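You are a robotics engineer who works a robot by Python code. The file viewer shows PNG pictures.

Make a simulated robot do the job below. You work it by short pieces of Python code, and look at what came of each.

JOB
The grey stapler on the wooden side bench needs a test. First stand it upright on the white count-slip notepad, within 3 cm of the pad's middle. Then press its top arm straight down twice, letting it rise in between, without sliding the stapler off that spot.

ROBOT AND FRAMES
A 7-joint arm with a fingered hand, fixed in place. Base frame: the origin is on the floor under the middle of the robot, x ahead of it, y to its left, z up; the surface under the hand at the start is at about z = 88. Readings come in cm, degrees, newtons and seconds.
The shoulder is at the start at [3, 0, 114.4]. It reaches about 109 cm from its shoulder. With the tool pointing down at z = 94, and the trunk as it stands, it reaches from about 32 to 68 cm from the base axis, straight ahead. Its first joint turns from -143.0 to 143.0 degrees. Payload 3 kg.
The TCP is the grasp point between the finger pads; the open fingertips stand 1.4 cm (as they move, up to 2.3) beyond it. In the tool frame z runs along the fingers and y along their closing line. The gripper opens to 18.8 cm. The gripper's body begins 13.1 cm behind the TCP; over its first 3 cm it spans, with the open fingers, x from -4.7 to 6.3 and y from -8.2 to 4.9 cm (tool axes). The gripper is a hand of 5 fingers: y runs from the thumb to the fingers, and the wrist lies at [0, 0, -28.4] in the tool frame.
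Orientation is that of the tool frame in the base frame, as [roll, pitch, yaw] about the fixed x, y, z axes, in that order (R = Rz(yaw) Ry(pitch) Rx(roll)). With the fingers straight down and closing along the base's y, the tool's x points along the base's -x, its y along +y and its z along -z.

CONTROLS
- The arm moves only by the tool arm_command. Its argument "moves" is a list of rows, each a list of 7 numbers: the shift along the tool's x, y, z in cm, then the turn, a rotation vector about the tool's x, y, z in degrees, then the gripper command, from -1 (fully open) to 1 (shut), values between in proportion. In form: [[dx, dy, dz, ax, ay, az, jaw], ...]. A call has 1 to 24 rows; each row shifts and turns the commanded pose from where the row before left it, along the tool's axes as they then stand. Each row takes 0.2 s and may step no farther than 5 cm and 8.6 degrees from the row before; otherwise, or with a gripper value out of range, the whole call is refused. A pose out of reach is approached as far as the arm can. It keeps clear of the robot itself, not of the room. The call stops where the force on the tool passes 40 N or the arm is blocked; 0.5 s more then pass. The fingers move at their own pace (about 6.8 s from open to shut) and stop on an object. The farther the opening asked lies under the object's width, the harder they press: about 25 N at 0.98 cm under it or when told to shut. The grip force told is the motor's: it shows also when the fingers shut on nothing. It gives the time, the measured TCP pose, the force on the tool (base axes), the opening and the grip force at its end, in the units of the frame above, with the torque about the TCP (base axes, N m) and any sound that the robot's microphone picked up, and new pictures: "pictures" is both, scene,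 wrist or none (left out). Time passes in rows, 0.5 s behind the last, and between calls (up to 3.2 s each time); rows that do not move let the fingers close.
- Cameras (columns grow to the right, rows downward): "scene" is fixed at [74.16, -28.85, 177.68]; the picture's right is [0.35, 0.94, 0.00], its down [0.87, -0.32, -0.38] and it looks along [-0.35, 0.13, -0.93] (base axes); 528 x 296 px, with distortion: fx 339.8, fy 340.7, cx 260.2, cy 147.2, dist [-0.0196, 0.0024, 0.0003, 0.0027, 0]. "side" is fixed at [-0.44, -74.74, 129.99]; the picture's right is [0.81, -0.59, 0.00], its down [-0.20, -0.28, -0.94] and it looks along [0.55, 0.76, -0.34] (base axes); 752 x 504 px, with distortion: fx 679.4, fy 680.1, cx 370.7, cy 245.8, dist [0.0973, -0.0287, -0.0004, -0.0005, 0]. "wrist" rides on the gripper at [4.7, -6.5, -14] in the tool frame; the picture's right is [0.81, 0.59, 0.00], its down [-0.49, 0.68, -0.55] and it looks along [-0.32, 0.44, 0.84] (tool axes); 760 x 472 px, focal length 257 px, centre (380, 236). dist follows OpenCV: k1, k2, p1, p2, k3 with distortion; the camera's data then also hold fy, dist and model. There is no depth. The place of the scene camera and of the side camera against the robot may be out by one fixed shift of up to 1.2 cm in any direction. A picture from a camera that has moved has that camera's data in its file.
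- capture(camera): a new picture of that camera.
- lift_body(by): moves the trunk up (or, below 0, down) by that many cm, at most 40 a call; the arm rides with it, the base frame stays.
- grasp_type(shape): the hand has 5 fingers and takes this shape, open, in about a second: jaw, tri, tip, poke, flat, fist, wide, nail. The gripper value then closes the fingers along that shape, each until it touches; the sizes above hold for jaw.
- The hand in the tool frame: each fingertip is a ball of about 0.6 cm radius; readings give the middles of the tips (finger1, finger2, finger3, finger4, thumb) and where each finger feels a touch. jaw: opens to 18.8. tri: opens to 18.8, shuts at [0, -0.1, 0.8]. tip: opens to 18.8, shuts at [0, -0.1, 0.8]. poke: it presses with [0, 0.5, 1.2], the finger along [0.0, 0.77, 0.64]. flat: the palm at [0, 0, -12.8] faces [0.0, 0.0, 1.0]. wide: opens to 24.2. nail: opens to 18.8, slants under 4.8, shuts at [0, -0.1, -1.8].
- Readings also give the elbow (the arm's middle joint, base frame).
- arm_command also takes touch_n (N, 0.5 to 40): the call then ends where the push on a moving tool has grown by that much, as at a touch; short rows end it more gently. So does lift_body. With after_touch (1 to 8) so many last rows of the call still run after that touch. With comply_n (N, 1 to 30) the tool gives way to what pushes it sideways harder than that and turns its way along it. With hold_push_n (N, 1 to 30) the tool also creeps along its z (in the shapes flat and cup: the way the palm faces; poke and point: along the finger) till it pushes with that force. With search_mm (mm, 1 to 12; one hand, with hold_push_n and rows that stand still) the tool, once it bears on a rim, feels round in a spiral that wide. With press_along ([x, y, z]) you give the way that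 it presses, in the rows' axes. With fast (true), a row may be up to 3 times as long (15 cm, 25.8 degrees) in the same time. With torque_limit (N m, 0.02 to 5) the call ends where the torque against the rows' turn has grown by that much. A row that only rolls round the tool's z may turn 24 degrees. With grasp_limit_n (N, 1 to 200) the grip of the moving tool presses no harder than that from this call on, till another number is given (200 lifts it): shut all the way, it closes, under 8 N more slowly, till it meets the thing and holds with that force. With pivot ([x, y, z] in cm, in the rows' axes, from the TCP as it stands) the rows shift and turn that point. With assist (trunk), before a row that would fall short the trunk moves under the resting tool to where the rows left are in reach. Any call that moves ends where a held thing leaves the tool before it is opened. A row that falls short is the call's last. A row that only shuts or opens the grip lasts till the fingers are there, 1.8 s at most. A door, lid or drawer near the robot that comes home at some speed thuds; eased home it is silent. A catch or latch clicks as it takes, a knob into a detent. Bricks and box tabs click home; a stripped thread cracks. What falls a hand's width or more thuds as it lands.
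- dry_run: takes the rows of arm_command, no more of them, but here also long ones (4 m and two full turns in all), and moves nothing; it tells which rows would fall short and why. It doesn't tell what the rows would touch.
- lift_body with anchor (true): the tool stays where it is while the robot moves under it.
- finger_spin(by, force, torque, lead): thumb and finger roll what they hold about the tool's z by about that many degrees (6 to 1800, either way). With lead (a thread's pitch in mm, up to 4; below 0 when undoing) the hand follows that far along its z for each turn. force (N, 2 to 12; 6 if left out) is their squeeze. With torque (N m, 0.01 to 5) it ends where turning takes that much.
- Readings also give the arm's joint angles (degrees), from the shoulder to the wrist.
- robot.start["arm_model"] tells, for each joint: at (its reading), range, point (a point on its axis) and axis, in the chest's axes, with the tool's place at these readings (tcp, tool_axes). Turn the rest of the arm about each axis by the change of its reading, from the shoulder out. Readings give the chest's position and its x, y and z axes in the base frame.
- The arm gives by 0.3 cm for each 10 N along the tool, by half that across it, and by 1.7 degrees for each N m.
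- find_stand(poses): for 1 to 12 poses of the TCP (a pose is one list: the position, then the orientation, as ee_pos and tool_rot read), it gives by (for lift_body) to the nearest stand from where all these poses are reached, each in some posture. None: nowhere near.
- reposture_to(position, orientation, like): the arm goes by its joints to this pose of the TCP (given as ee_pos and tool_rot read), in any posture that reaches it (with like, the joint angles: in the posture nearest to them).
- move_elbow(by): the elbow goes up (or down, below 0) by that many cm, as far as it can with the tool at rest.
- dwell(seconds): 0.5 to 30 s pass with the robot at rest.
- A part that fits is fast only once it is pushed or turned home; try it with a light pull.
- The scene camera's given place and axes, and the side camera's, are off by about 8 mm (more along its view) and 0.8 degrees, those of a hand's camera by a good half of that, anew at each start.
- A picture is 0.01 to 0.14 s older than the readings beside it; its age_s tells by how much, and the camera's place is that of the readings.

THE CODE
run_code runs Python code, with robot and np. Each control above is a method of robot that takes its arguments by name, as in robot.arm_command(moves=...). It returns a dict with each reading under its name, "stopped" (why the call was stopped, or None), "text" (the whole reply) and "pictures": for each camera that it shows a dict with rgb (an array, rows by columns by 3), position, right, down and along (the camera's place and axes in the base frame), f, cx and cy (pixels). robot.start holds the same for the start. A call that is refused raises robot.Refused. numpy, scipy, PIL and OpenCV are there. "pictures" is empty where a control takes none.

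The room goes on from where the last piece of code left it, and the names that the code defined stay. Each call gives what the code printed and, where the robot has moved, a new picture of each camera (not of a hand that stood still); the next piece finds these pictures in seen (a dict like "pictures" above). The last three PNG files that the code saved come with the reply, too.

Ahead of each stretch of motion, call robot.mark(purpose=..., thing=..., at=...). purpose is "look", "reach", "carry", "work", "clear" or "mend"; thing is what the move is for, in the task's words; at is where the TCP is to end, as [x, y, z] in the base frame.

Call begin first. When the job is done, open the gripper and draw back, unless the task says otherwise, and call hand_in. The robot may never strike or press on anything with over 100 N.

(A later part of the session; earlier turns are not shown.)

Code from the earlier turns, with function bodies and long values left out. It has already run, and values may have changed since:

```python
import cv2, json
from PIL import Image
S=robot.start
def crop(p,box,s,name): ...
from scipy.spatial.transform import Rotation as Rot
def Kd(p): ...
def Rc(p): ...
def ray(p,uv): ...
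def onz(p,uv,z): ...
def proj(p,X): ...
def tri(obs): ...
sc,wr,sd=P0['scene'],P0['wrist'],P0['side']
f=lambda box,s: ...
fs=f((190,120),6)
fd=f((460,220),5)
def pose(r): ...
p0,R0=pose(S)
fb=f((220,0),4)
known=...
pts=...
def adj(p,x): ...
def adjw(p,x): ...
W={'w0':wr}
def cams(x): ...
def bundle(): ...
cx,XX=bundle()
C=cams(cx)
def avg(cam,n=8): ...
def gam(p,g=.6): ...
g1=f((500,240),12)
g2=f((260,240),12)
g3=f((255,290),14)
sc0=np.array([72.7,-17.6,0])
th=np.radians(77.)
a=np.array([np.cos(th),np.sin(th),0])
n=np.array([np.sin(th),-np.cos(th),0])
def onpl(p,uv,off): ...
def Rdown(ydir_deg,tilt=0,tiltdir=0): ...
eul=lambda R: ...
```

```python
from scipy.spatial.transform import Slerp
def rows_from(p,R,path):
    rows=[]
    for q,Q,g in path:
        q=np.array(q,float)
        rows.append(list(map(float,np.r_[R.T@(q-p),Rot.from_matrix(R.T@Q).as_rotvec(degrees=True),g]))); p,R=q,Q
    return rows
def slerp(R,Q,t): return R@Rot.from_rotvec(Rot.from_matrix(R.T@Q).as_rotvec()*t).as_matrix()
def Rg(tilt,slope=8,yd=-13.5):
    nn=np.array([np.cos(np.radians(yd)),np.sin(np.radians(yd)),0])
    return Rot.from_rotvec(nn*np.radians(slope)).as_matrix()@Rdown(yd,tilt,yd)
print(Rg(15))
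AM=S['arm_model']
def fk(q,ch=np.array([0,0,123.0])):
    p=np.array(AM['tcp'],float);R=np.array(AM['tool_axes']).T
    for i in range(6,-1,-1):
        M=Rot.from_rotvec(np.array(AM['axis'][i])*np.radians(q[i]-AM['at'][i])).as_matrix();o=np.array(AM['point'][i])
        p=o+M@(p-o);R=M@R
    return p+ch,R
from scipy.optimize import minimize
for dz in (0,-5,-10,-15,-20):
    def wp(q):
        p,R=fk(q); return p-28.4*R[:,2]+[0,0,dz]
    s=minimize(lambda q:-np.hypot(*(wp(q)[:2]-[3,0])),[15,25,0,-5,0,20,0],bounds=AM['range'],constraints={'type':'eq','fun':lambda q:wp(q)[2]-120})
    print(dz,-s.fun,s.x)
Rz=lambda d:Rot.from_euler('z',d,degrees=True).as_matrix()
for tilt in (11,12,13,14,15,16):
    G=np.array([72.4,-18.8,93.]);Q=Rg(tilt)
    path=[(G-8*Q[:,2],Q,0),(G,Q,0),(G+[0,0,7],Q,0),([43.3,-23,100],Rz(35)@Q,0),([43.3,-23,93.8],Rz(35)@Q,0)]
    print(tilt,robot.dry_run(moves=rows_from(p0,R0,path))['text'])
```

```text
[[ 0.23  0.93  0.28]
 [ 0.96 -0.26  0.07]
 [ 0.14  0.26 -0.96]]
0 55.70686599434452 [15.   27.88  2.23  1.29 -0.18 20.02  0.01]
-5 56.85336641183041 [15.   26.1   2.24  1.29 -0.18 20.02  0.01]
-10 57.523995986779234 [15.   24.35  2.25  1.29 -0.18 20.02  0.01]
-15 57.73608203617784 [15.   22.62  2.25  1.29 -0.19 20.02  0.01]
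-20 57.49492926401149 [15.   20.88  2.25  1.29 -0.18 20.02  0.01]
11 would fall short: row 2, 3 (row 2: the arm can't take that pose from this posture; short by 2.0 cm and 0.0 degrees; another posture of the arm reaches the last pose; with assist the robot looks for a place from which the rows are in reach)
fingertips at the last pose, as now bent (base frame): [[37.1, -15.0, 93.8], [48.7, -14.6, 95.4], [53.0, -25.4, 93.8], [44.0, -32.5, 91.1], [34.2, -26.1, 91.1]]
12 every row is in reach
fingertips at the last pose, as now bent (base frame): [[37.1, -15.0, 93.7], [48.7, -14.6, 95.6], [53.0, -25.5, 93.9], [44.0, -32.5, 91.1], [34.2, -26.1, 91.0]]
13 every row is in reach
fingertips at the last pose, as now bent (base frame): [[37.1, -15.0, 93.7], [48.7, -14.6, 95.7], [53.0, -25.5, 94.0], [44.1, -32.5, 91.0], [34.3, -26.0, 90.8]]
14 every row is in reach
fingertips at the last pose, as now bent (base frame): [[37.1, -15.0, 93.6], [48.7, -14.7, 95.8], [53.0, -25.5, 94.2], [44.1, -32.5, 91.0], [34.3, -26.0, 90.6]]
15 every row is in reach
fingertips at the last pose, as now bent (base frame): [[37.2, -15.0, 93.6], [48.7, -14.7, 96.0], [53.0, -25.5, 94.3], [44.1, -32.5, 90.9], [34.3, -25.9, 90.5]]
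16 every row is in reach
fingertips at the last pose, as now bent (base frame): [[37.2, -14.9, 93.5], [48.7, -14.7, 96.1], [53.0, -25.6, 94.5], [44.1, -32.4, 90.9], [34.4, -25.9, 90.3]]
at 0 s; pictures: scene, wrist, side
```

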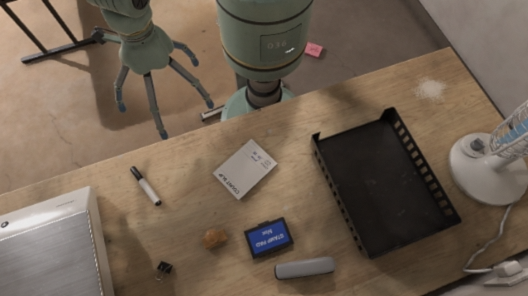

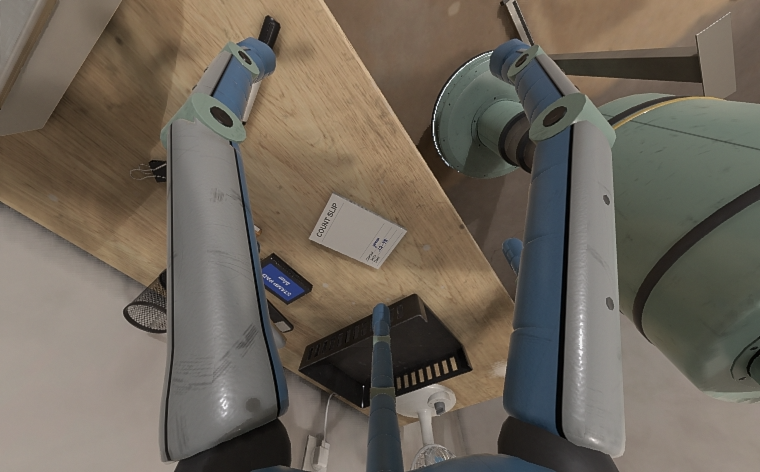

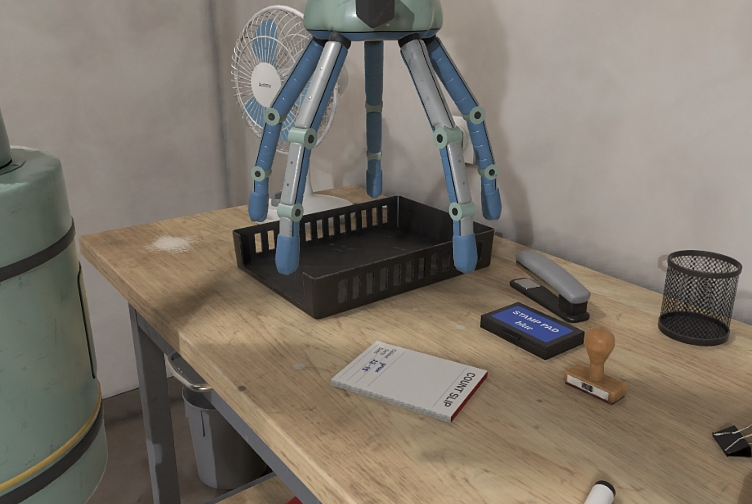

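```python
robot.mark(purpose="reach",thing="grey stapler",at=[72.4,-18.7,93.1])
r=robot.grasp_type(shape='tri'); print(r['text'])
Q=Rg(13.5);G=np.array([72.4,-18.7,93.1])
print(G+np.array(r['fingertips'])@Q.T)
print('tray top',tri([(C['side'],fb(1097,917)),(C['scene'],(371,259))]), 'cup top',onz(C['side'],(704,262),98))
```

```text
time_s: 0.9
ee_pos: [29.48, -34.12, 113.57]
tool_rot: [-179.9, -0.1, 179.9]
ft_force: [-0.5, 0.6, 0.8]
torque: [-0.01, -0.02, 0.01]
grip_width: 18.81
finger_force: 0.1
shape: tri
fingertips: [[13.51, -4.4, -1.47], [5.84, 8.09, 0.76], [-5.86, 8.08, 0.83], [-13.48, -4.37, -1.49], [0.01, -9.97, 0.77]]
joint angles: [41.8, 7.8, 10.7, 22.5, -21.3, 22.2, -131.8]
elbow: [16.81, -22.62, 156.51]
trunk travel left (down, up): [-25.3, 23.7]
chest position: [0.07, -0.04, 123.09]
chest axes: [[1.0, 0.0, 0.0], [0.0, 1.0, 0.0], [0.0, 0.0, 1.0]]
[[ 71.02  -4.67  95.38]
 [ 81.53 -15.11  95.05]
 [ 78.84 -26.37  93.35]
 [ 64.8  -30.66  91.65]
 [ 63.25 -16.05  90.06]]
tray top (array([76.39, -2.58, 94.35]), [0.06, 0.06]) cup top [ 79.51 -34.5   98.  ]
at 1 s; pictures: scene, wrist, side
```

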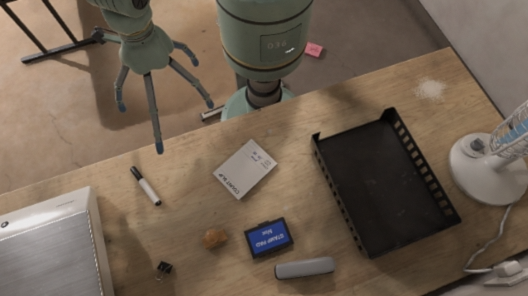

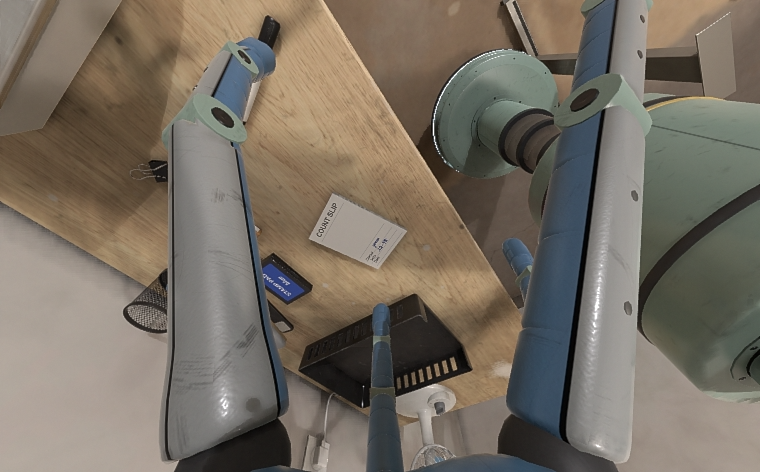

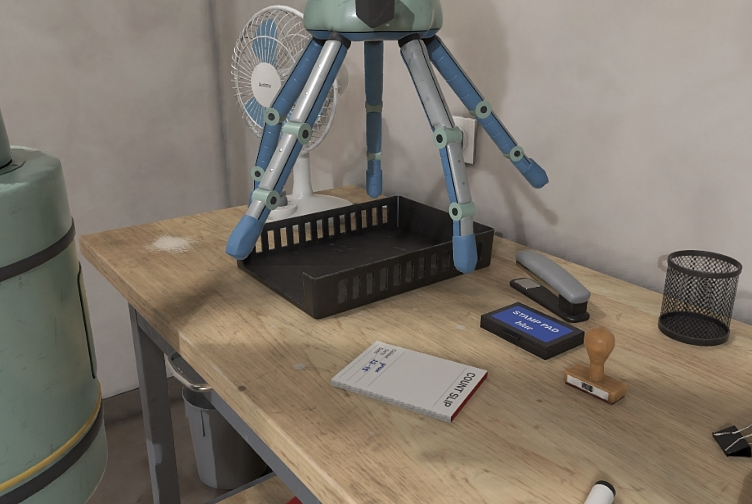

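```python
def bez(Ps,t):
    Ps=[np.array(p,float) for p in Ps]
    while len(Ps)>1: Ps=[(1-t)*u+t*v for u,v in zip(Ps[:-1],Ps[1:])]
    return Ps[0]
ease=lambda t:t*t*(3-2*t)
gw=lambda w:1-2*w/18.8
p,R=pose(r); pre=G-6*Q[:,2]
N=22
path=[(bez([p,pre-11*Q[:,2],pre],ease(i/N)*.7+.3*i/N),slerp(R,Q,ease(i/N)),gw(8)) for i in range(1,N+1)]
rows=rows_from(p,R,path)
A=np.array(rows);print(np.linalg.norm(A[:,:3],axis=1).max(),np.linalg.norm(A[:,3:6],axis=1).max())
d=robot.dry_run(moves=rows+[[0,0,6.5,0,0,0,gw(8)]]);print(d['text'])
if 'every row is in reach' in d['text']:
    r=robot.arm_command(moves=rows);print(r['text'],pre,eul(Q))
```

```text
3.4699056349811226 7.152783734569907
every row is in reach
fingertips at the last pose, as now bent (base frame): [[71.1, -4.5, 95.0], [81.7, -14.8, 94.6], [79.0, -26.2, 93.0], [64.9, -30.5, 91.2], [63.4, -15.9, 89.6]]
time_s: 5.7
ee_pos: [70.88, -18.99, 98.93]
tool_rot: [166.4, -8.1, 76.8]
ft_force: [0.7, -0.5, -0.7]
torque: [0.04, -0.01, -0.01]
grip_width: 7.92
finger_force: 0.1
shape: tri
fingertips: [[13.61, -4.38, -1.65], [2.74, 3.68, 0.81], [-2.69, 3.72, 0.89], [-13.67, -4.44, -1.64], [-0.04, -4.57, 0.84]]
joint angles: [7.3, 27.5, 9.1, 2.7, 8.5, 25.0, -12.7]
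elbow: [44.38, -14.12, 134.74]
joints allow a turn about the tool's z of: [180.0, -170.0]
trunk travel left (down, up): [-25.3, 23.7]
chest position: [0.07, -0.04, 123.09]
chest axes: [[1.0, 0.0, 0.0], [0.0, 1.0, 0.0], [0.0, 0.0, 1.0]] [ 70.85 -19.16  98.88] [166.5, -7.999999999999998, 76.5]
at 6 s; pictures: scene, wrist, side
```

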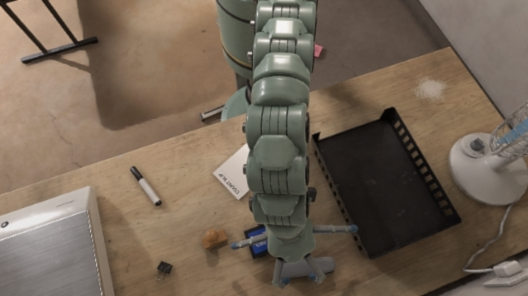

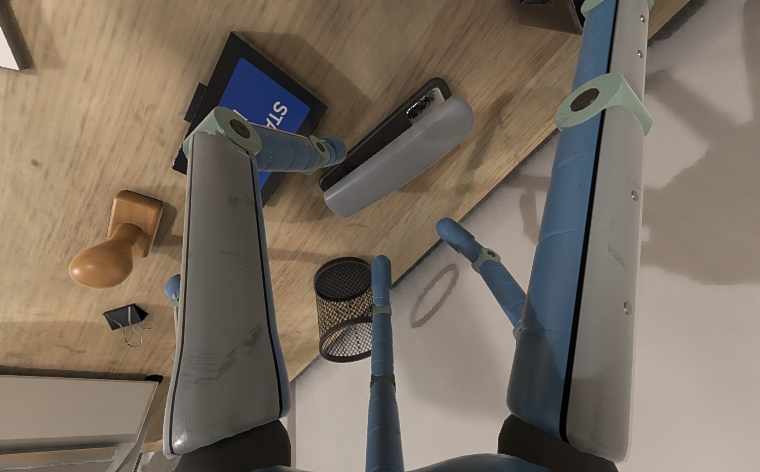

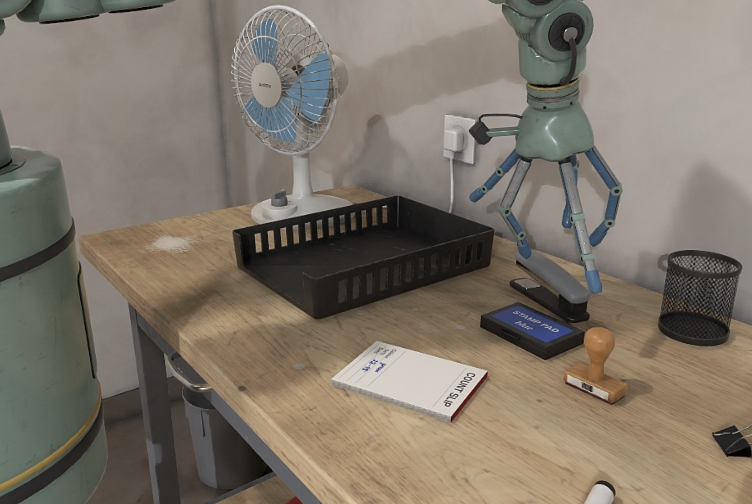

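```python
P1=dict(seen); r1=r
p1,R1=pose(r1); tips1=p1+np.array(r1['fingertips'])@R1.T
def cc(P): return {'scene':adj(P['scene'],cx[:6]),'side':adj(P['side'],cx[6:12]),'wrist':adjw(P['wrist'],cx[12:18])}
def show(p,box,s,name,X=[],lines=[],g=.7):
    im=cv2.resize(gam(p,g)[box[1]:box[3],box[0]:box[2]],None,fx=s,fy=s,interpolation=cv2.INTER_CUBIC)
    T=lambda X:np.round((proj(p,X)-box[:2]+.5)*s-.5).astype(np.int32)
    if len(X):
        for u in T(X): cv2.circle(im,tuple(map(int,u)),3,(255,0,0),-1)
    for L in lines: cv2.polylines(im,[T(L)],True,(0,255,0),1)
    Image.fromarray(im).save(name)
C1=cc(P1)
def sp(s,o,z): return sc0+s*a+o*n+[0,0,z]
base=[sp(-7.1,-1.85,88.5),sp(7.6,-1.85,88.5),sp(7.6,1.85,88.5),sp(-7.1,1.85,88.5)]
cap=[sp(-6.7,-1.75,91.5),sp(0,-1.75,92.6),sp(7.2,-1.75,93.1),sp(7.2,1.75,93.1),sp(0,1.75,92.6),sp(-6.7,1.75,91.5)]
Xs=np.r_[tips1,[XX[k] for k in XX]]
show(C1['side'],(455,160,635,320),7,'a.png',Xs,[base,cap])
show(C1['scene'],(220,210,370,296),8,'b.png',Xs,[base,cap])
show(C1['wrist'],(200,20,500,290),4,'c.png',Xs,[base,cap])
```

```text
at 6 s; pictures: a.png, b.png, c.png
```

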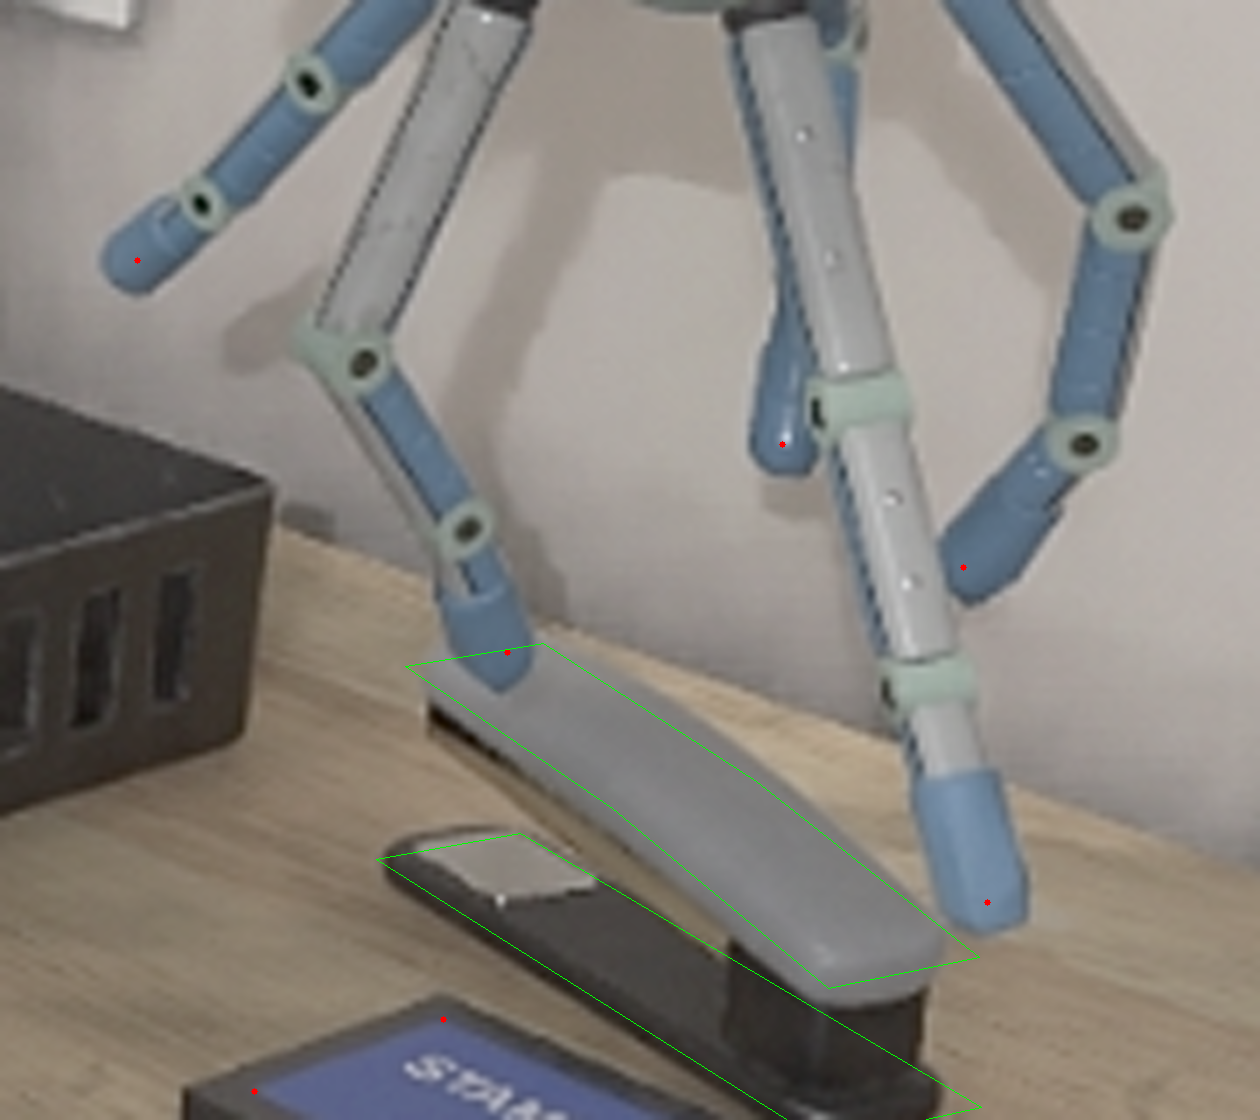

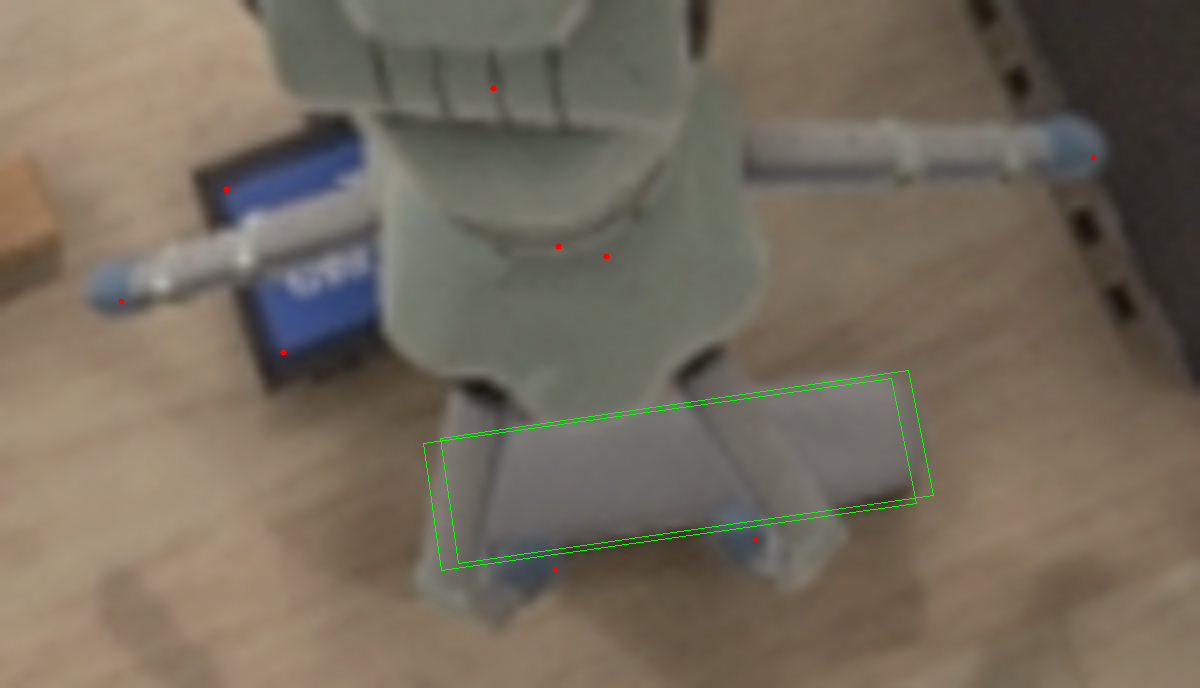

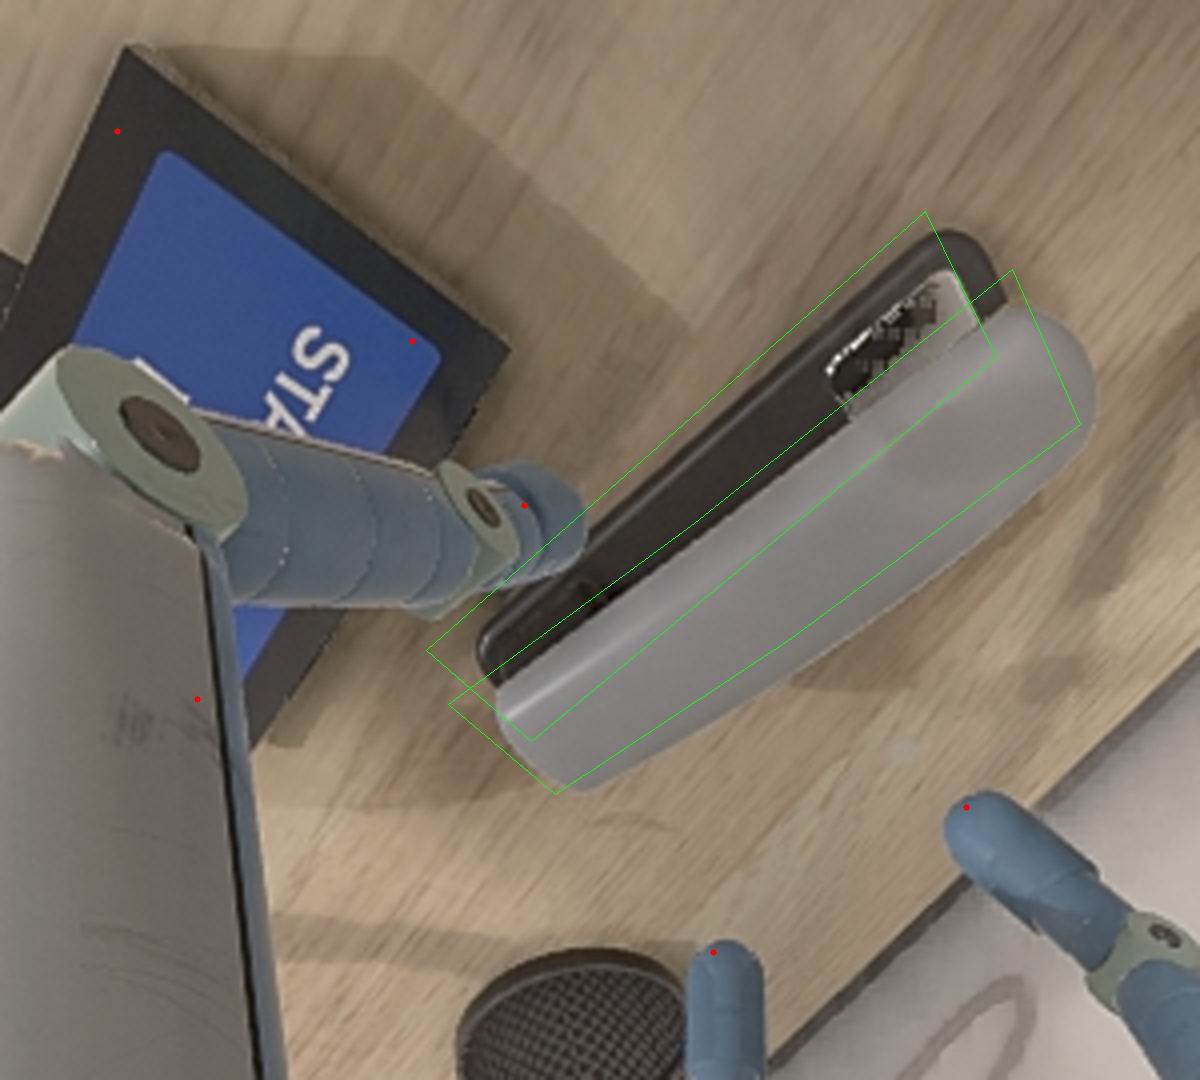

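```python
h1=f((455,160),7);h2=f((220,210),8);h3=f((200,20),4)
W['w1']=P1['wrist']
known+= [('side',tips1[0],h1(137,260)),('side',tips1[1],h1(784,444)),('side',tips1[2],h1(970,567)),('side',tips1[3],h1(985,897)),('side',tips1[4],h1(498,655)),
('scene',tips1[0],h2(1080,147)),('scene',tips1[3],h2(112,288)),('scene',tips1[1],h2(740,530)),
('w1',tips1[1],h3(982,828)),('w1',tips1[2],h3(725,972)),('w1',tips1[4],h3(540,517))]
pts['bl1']['w1']=h3(165,147);pts['bl2']['w1']=h3(444,358)
pts['an1']={'side':g1(318,588),'w0':g3(398,432),'w1':h3(824,368)}
pts['an2']={'side':g1(170,492),'w0':g3(510,548),'w1':h3(948,264)}
pts['spot3']={'side':fd(727,354),'w1':h3(903,750)}
pts['k1']={'side':fd(106,477),'w1':h3(128,44),'scene':fs(560,580)}
pts['k2']={'side':fd(290,408),'w1':h3(511,349),'scene':fs(624,740),'w0':g3(455,208)}
cx,XX=bundle(); C=cams(cx); C1=cc(P1)
for u,z in [((192,380),91.5),((170,380),88.7),((903,295),93),((230,287),91.5),((250,468),91.5),((520,238),92.5),((540,428),92.5),((800,198),93),((820,385),93)]:
    print(u,onz(C['scene'],g2(*u),z))
```

```text
24.255372092139503 [[-0.65  0.62  0.03 -0.16  0.24 -0.1 ]
 [ 0.01  0.04 -0.28 -0.21  0.46 -0.26]
 [-0.28  0.22 -0.24 -0.76  0.42 -0.08]]
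A [ 41.63 -30.84  88.64]
B [ 51.19 -26.62  88.64]
C [ 45.21 -13.14  88.63]
D [ 35.6  -17.4   88.63]
spot [ 57.4  -15.54  87.86]
spot2 [ 34.82 -11.57  87.86]
knot [ 52.18 -33.49  87.87]
bl1 [ 60.53 -17.99  89.6 ]
bl2 [ 65.79 -17.99  89.59]
bl3 [ 60.48 -27.18  89.6 ]
bl4 [ 65.79 -27.14  89.59]
an1 [ 72.64 -13.34  88.62]
an2 [ 73.45 -10.11  88.58]
spot3 [ 82.81 -19.55  87.83]
k1 [ 59.57 -17.06  89.53]
k2 [ 66.72 -17.1   89.59]
(192, 380) [ 71.44 -23.95  91.5 ]
(170, 380) [ 71.21 -24.24  88.7 ]
(903, 295) [ 74.87 -10.33  93.  ]
(230, 287) [ 70.07 -22.59  91.5 ]
(250, 468) [ 73.36 -23.47  91.5 ]
(520, 238) [ 71.25 -16.91  92.5 ]
(540, 428) [ 74.65 -17.93  92.5 ]
(800, 198) [ 72.5  -11.47  93.  ]
(820, 385) [ 75.82 -12.56  93.  ]
at 6 s; pictures: none, as the robot has not moved
```

```python
sc0=np.array([73.05,-17.25,0]); th=np.radians(77.); a=np.array([np.cos(th),np.sin(th),0]); n=np.array([np.sin(th),-np.cos(th),0])
for nm,u,off in [('base bot',(150,568),-1.9),('base bot',(800,965),-1.9),('cap low front',(198,240),-1.7),('cap low mid',(500,470),-1.75),('cap low rear',(850,758),-1.7),('block front',(710,650),-1.5),('mag',(195,295),-1.1),('mag mid',(550,580),-1.1),
 ('top',(340,120),.8),('top',(450,150),1),('top',(560,212),1),('top',(700,315),1),('top',(850,435),1.1),('top',(1050,610),1.2)]:
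    print(nm,np.array(onpl(C['side'],g1(*u),off)))
for u in [(520,672),(680,545),(850,420),(980,327)]:
    print('w cap low',np.array(onpl(C['w1'],h3(*u),-1.75)))
for u in [(700,735),(850,640),(1000,530)]:
    print('w cap far',np.array(onpl(C['w1'],h3(*u),1.55)))
for u in [(600,530),(800,350)]:
    print('w base',np.array(onpl(C['w1'],h3(*u),-1.8)))
base=[sp(-7.25,-1.85,88.2),sp(7.6,-1.85,88.2),sp(7.6,1.85,88.2),sp(-7.25,1.85,88.2)]
cap=[sp(-6.9,-1.75,90.7),sp(0,-1.75,91.7),sp(7.2,-1.75,92.6),sp(7.2,1.55,93.3),sp(0,1.55,92.9),sp(-6.9,1.55,91.5)]
Xs=np.r_[tips1,[XX[k] for k in XX]]
show(C1['side'],(455,180,635,340),7,'a.png',Xs,[base,cap])
show(C1['wrist'],(290,50,500,270),5,'c.png',Xs,[base,cap])
```

```text
base bot [ 6.3  87.94]
base bot [-6.31 88.18]
cap low front [ 6.08 92.43]
cap low mid [-0.17 91.79]
cap low rear [-6.54 90.8 ]
block front [-3.83 90.95]
mag [ 6.88 91.31]
mag mid [-0.44 90.37]
top [ 6.78 93.4 ]
top [ 4.82 93.65]
top [ 2.63 93.61]
top [-0.08 93.27]
top [-2.74 92.75]
top [-6.16 91.93]
w cap low [-5.48 91.44]
w cap low [-1.   91.74]
w cap low [ 3.11 92.36]
w cap low [ 5.88 92.86]
w cap far [-3.28 92.84]
w cap far [ 0.62 93.52]
w cap far [ 4.3  93.72]
w base [-2.46 88.52]
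w base [ 3.53 88.23]
at 6 s; pictures: a.png, c.png
```

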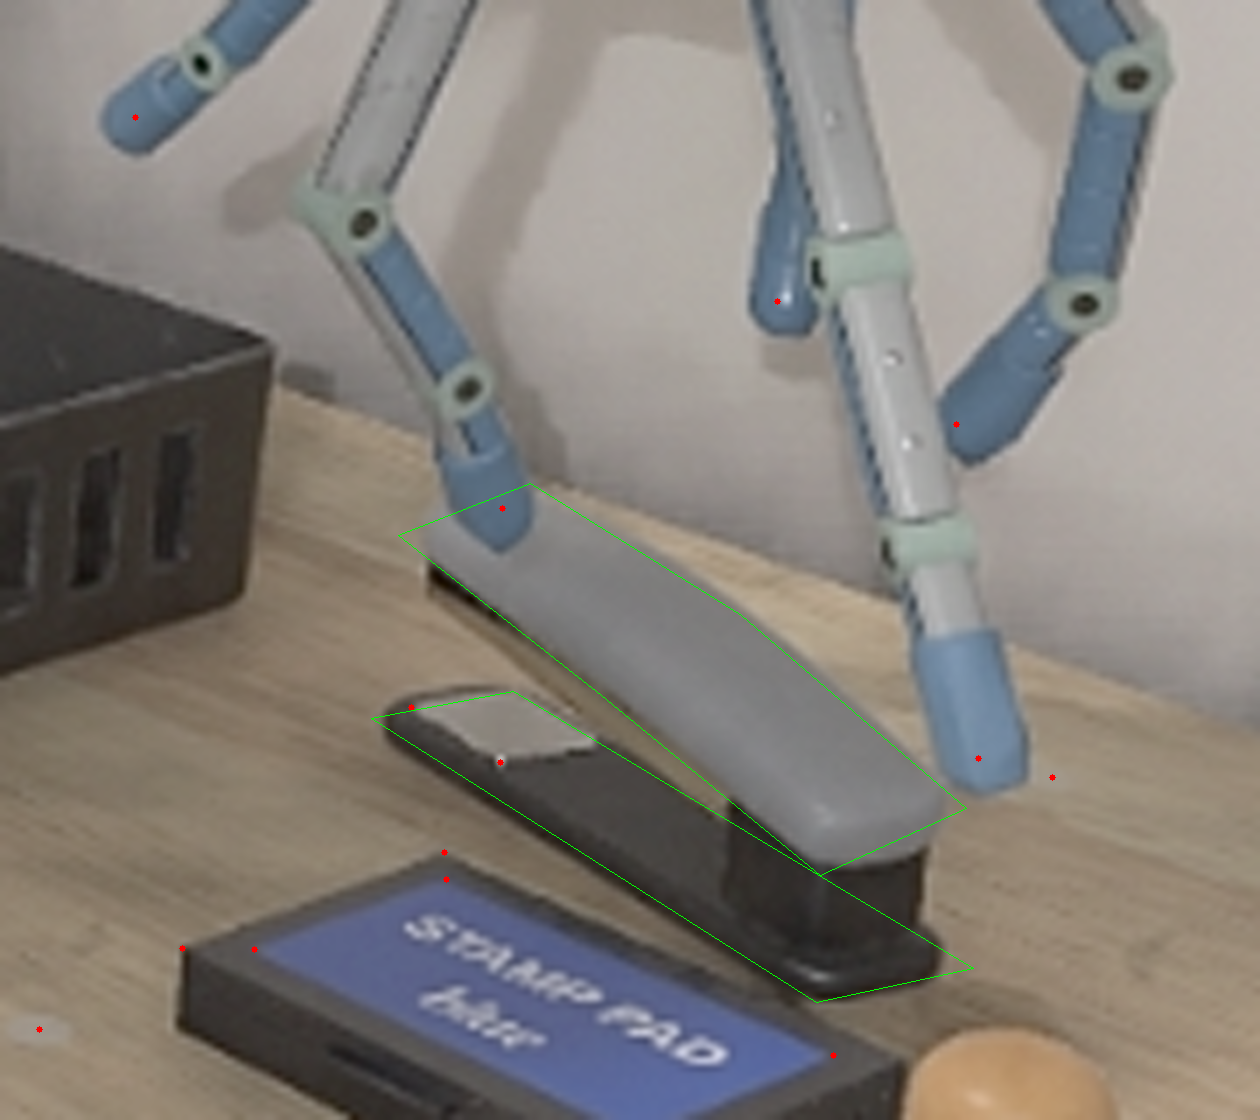

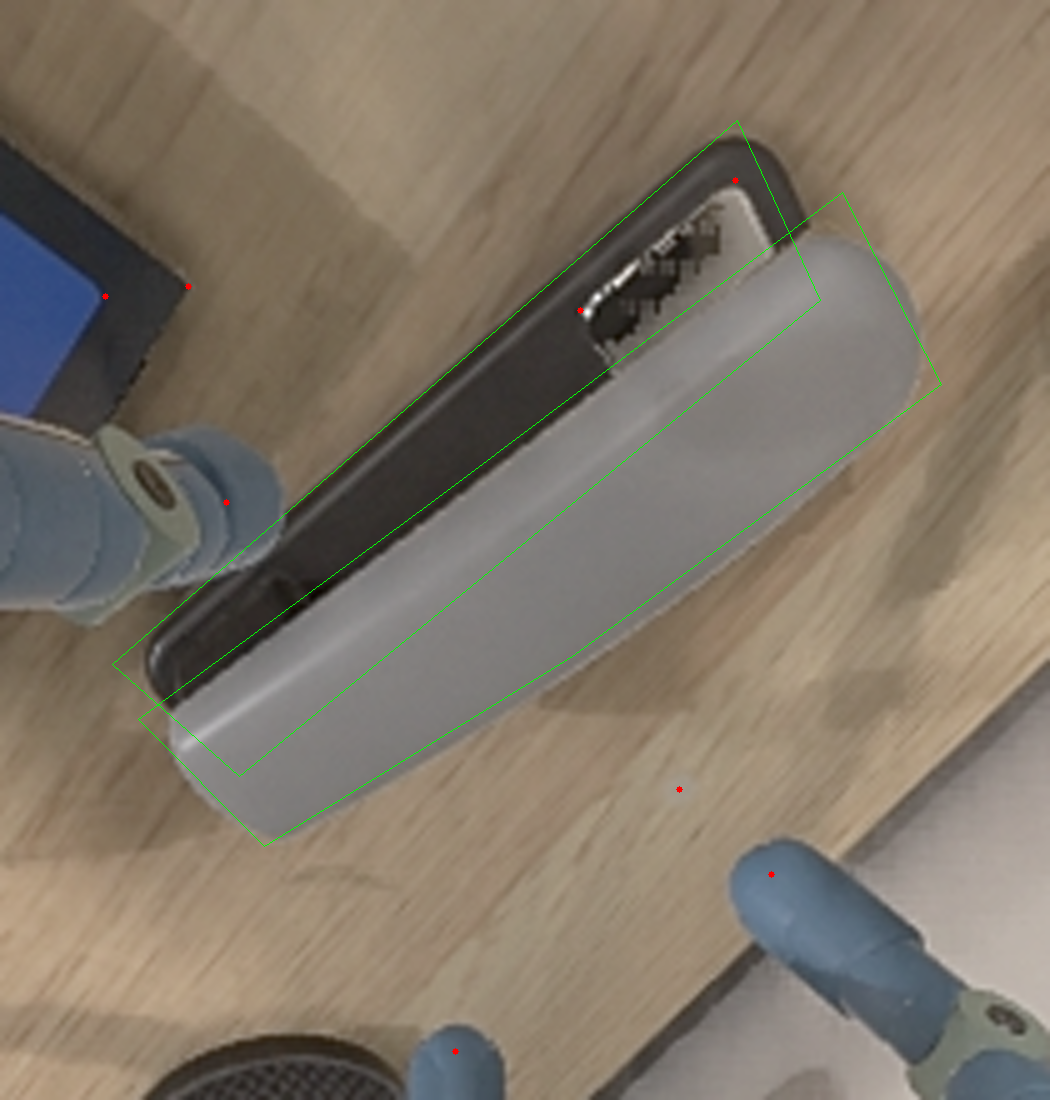

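```python
Q=Rg(13.5,8,-13)
M=sp(-.8,.05,91.65); G=M-Q@[0,-.35,.83]
print(G,G+np.array(r['fingertips'])@Q.T)
print('tray top',tri([(C['side'],fb(1097,917)),(C['scene'],(371,259))]))
def line(p,R,q,Q,N,g,e=True):
    ts=[(.6*ease(i/N)+.4*i/N) if e else i/N for i in range(1,N+1)]
    return [(p+(np.array(q)-p)*t,slerp(R,Q,t),g) for t in ts]
p,R=pose(r)
rows=rows_from(p,R,line(p,R,G,Q,12,gw(7)))
d=robot.dry_run(moves=rows);print(d['text'])
if 'every row is in reach' in d['text']:
    robot.mark(purpose="reach",thing="grey stapler",at=list(map(float,G)))
    r=robot.arm_command(moves=rows,touch_n=6);print(r['text'])
    def view(r,P=None): pass
```

```text
[ 73.03 -18.19  92.53] [[ 71.52  -4.1   95.  ]
 [ 77.31 -16.41  92.98]
 [ 76.16 -21.65  92.16]
 [ 65.39 -30.4   91.18]
 [ 68.95 -17.02  90.66]]
tray top (array([76.84, -2.2 , 94.06]), [0.1, 0.1])
every row is in reach
fingertips at the last pose, as now bent (base frame): [[71.5, -4.1, 95.0], [77.3, -16.5, 93.0], [76.1, -21.7, 92.2], [65.4, -30.3, 91.2], [68.9, -17.0, 90.7]]
time_s: 9.1
ee_pos: [73.01, -18.25, 92.64]
tool_rot: [166.5, -8.0, 76.7]
ft_force: [0.3, 0.6, -0.3]
torque: [0.04, -0.01, -0.01]
grip_width: 6.9
finger_force: 0.1
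shape: tri
fingertips: [[13.66, -4.42, -1.64], [2.33, 3.23, 0.79], [-2.38, 3.23, 0.78], [-13.74, -4.41, -1.71], [-0.06, -4.08, 0.85]]
joint angles: [14.6, 33.3, 3.2, -3.1, 10.7, 26.8, -7.2]
elbow: [45.73, -14.43, 126.53]
joints allow a turn about the tool's z of: [180.0, -170.0]
trunk travel left (down, up): [-25.3, 23.7]
chest position: [-0.02, -0.09, 123.18]
chest axes: [[1.0, 0.0, 0.0002], [0.0, 1.0, 0.0002], [-0.0002, -0.0002, 1.0]]
at 9 s; pictures: scene, wrist, side
```

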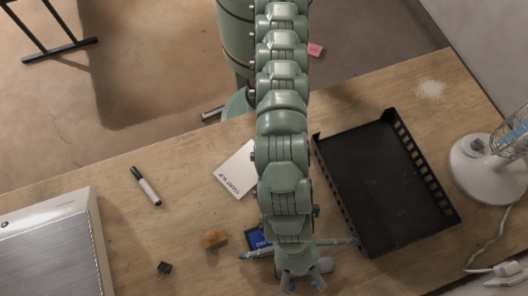

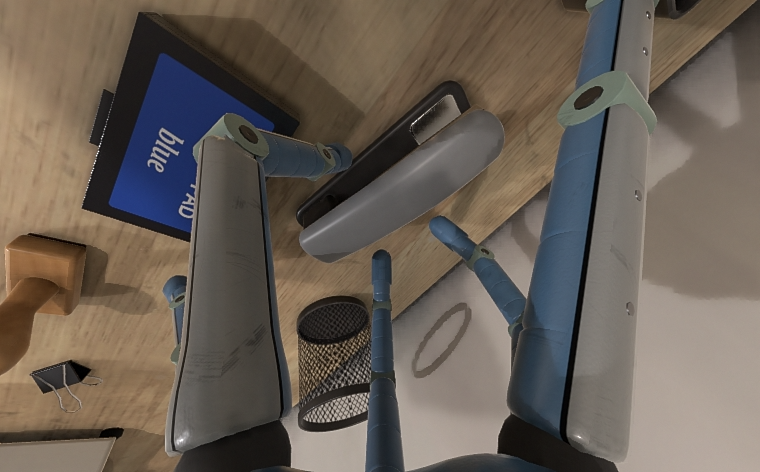

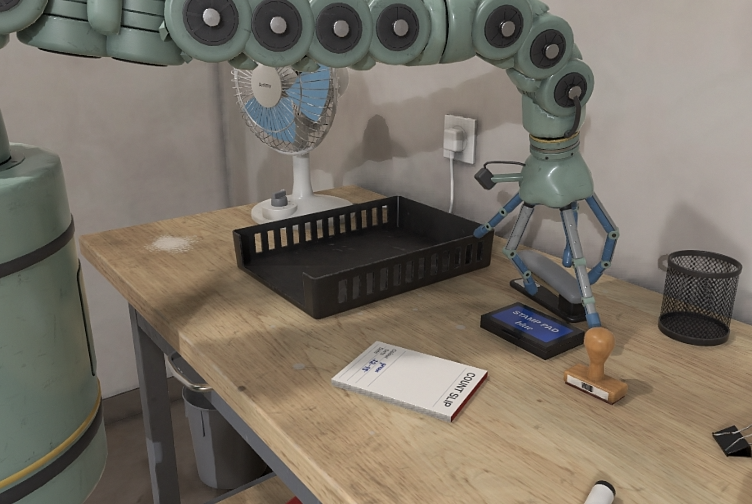

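```python
P2=dict(seen); r2=r
r=robot.arm_command(moves=[[0,0,0,0,0,0,1]]*3,grasp_limit_n=16,pictures='both');print(r['text'])
def look(r,sbox,wbox=(270,50,530,290),lines=[]):
    P={k:robot.capture(camera=k)['pictures'][k] for k in('scene','side','wrist')}
    Cn=cc(P);p,R=pose(r);t=p+np.array(r['fingertips'])@R.T
    show(Cn['side'],sbox,int(1200/(sbox[2]-sbox[0])),'a.png',t,lines)
    show(Cn['wrist'],wbox,int(1200/(wbox[2]-wbox[0])),'c.png',t,lines)
    return Cn,t
C3,t=look(r,(480,210,630,340),lines=[base])
print([(round((x-sc0)@a,2),round((x-sc0)@n,2),round(x[2],2)) for x in t])
```

```text
time_s: 11.7
ee_pos: [73.06, -18.04, 92.4]
tool_rot: [166.5, -8.1, 76.8]
ft_force: [0.2, -0.4, -0.1]
mean force: [-0.09, -0.03, -0.02]
torque: [-0.04, 0.0, 0.01]
grip_width: 3.33
finger_force: 15.4
shape: tri
fingertips: [[11.71, -3.76, -0.06], [1.13, 1.73, 0.67], [-1.21, 1.72, 0.71], [-11.25, -3.6, 0.25], [0.07, -2.02, 0.54]]
touch: [-, [1.22, 1.25, 0.61], [-1.16, 1.31, 0.6], -, [0.09, -1.93, 0.11]]
joint angles: [14.5, 33.3, 3.2, -3.1, 10.8, 26.7, -7.3]
elbow: [45.73, -14.43, 126.53]
joints allow a turn about the tool's z of: [180.0, -170.0]
trunk travel left (down, up): [-25.3, 23.7]
chest position: [0.01, -0.07, 123.17]
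chest axes: [[1.0, 0.0, -0.0001], [0.0, 1.0, 0.0], [0.0001, 0.0, 1.0]]
[(np.float64(10.95), np.float64(-3.44), np.float64(93.24)), (np.float64(0.38), np.float64(2.03), np.float64(92.31)), (np.float64(-1.93), np.float64(2.02), np.float64(91.94)), (np.float64(-11.74), np.float64(-3.29), np.float64(89.74)), (np.float64(-0.55), np.float64(-1.65), np.float64(91.42))]
at 12 s; pictures: scene, wrist, side, a.png, c.png
```

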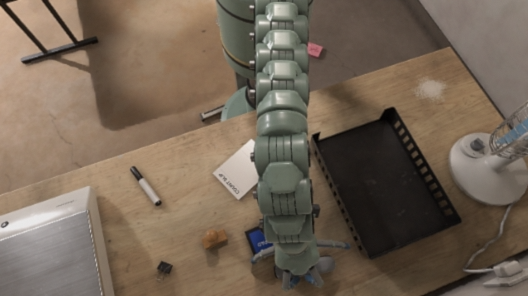

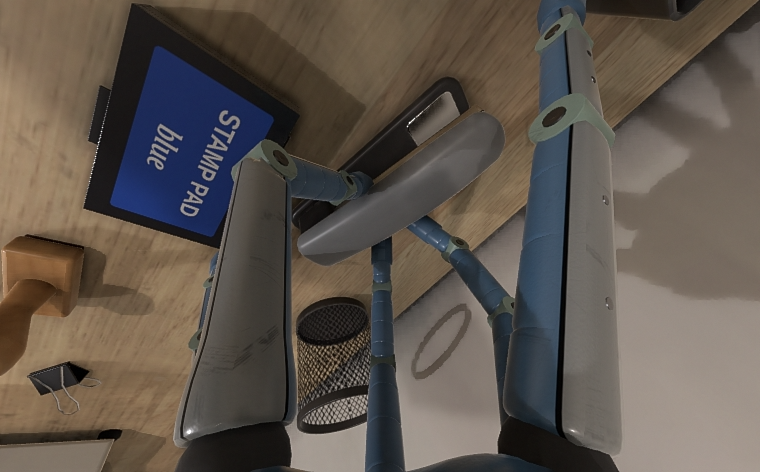

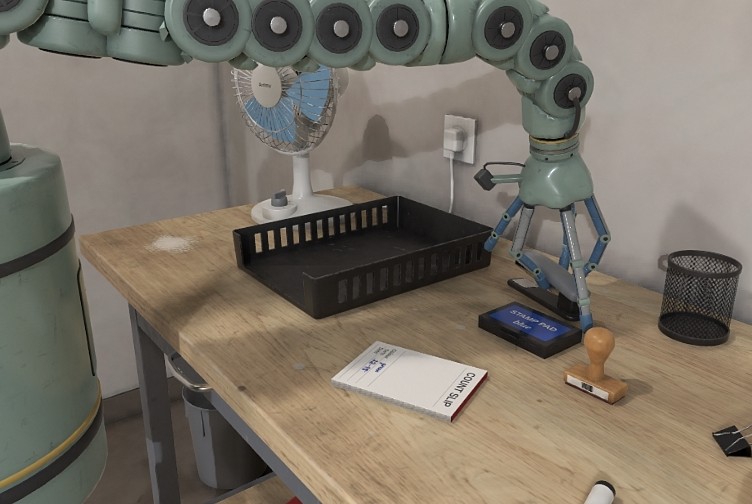

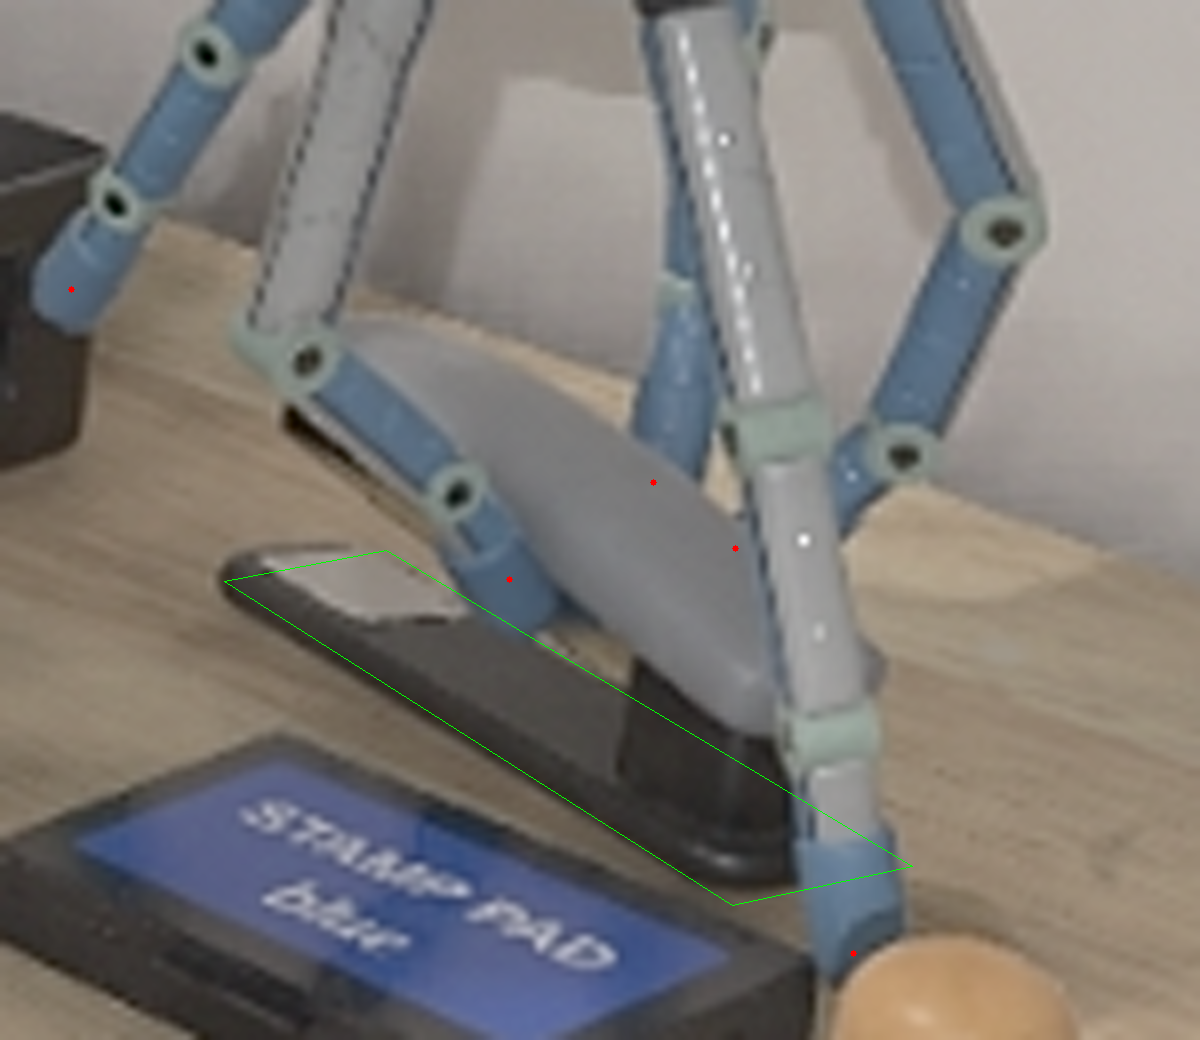

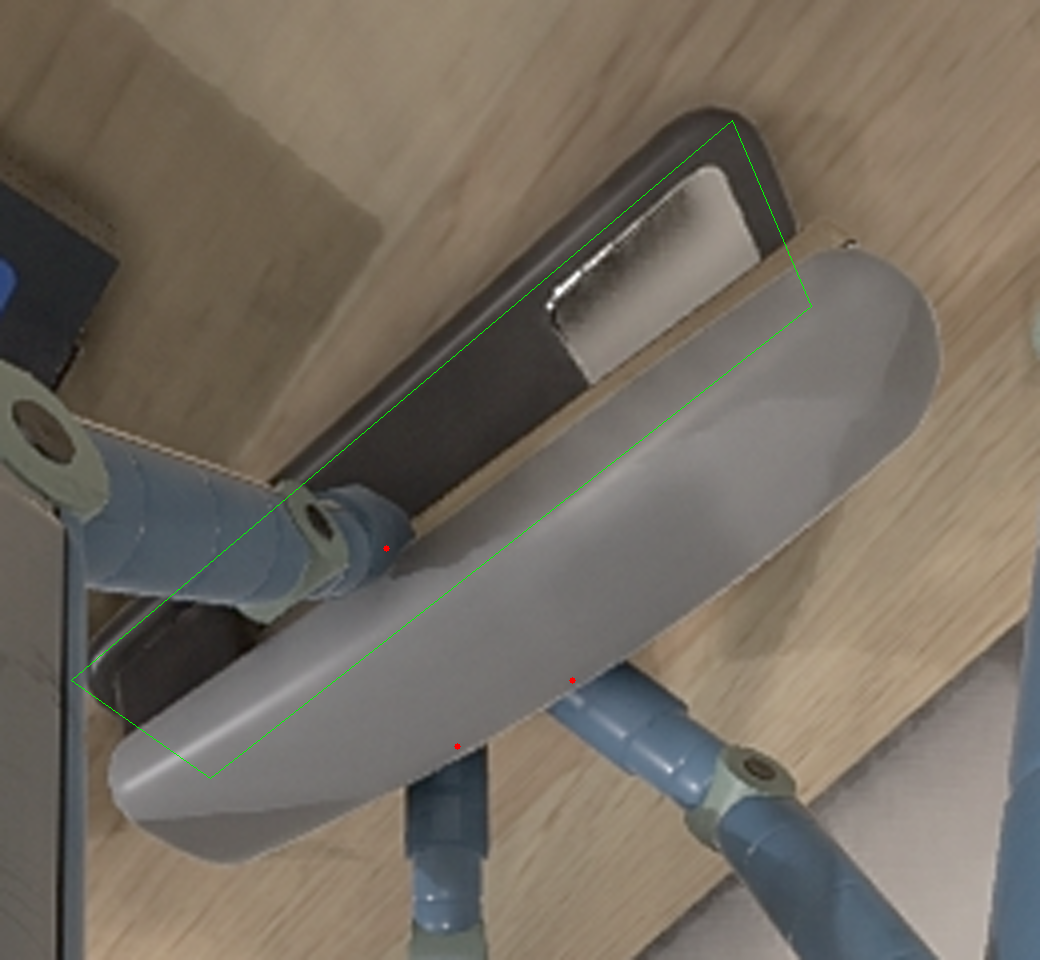

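```python
r3=r
padc=np.mean([XX[k] for k in 'ABCD'],0);print(padc)
robot.mark(purpose="carry",thing="grey stapler",at=[43.7,-22.8,93.2])
p,R=pose(r)
rows=rows_from(p,R,line(p,R,p+[-.3,0,4],R,6,1))
d=robot.dry_run(moves=rows);print(d['text'])
if 'every row is in reach' in d['text']:
    r=robot.arm_command(moves=rows);print(r['text'])
    C4,t=look(r,(480,190,630,330))
```

```text
[ 43.41 -22.    88.64]
every row is in reach
fingertips at the last pose, as now bent (base frame): [[71.8, -6.0, 97.4], [74.8, -17.4, 96.4], [74.2, -19.7, 96.1], [66.9, -27.9, 93.9], [71.0, -17.7, 95.5]]
time_s: 13.4
ee_pos: [72.78, -18.28, 96.42]
tool_rot: [166.4, -8.1, 76.8]
ft_force: [0.3, 0.6, -2.6]
torque: [0.02, -0.02, 0.0]
grip_width: 3.33
finger_force: 15.8
shape: tri
fingertips: [[11.56, -3.82, 0.03], [1.13, 1.73, 0.67], [-1.21, 1.72, 0.71], [-10.51, -3.41, 0.42], [0.07, -2.02, 0.54]]
touch: [-, [1.22, 1.3, 0.62], [-1.24, 1.25, 0.53], -, [0.02, -1.95, 0.03]]
joint angles: [14.0, 30.6, 3.6, -0.7, 10.0, 26.3, -7.9]
elbow: [45.7, -14.07, 130.91]
joints allow a turn about the tool's z of: [180.0, -170.0]
trunk travel left (down, up): [-25.3, 23.7]
chest position: [0.02, -0.08, 123.17]
chest axes: [[1.0, 0.0, -0.0002], [0.0, 1.0, 0.0001], [0.0002, -0.0001, 1.0]]
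at 13 s; pictures: scene, wrist, side, a.png, c.png
```

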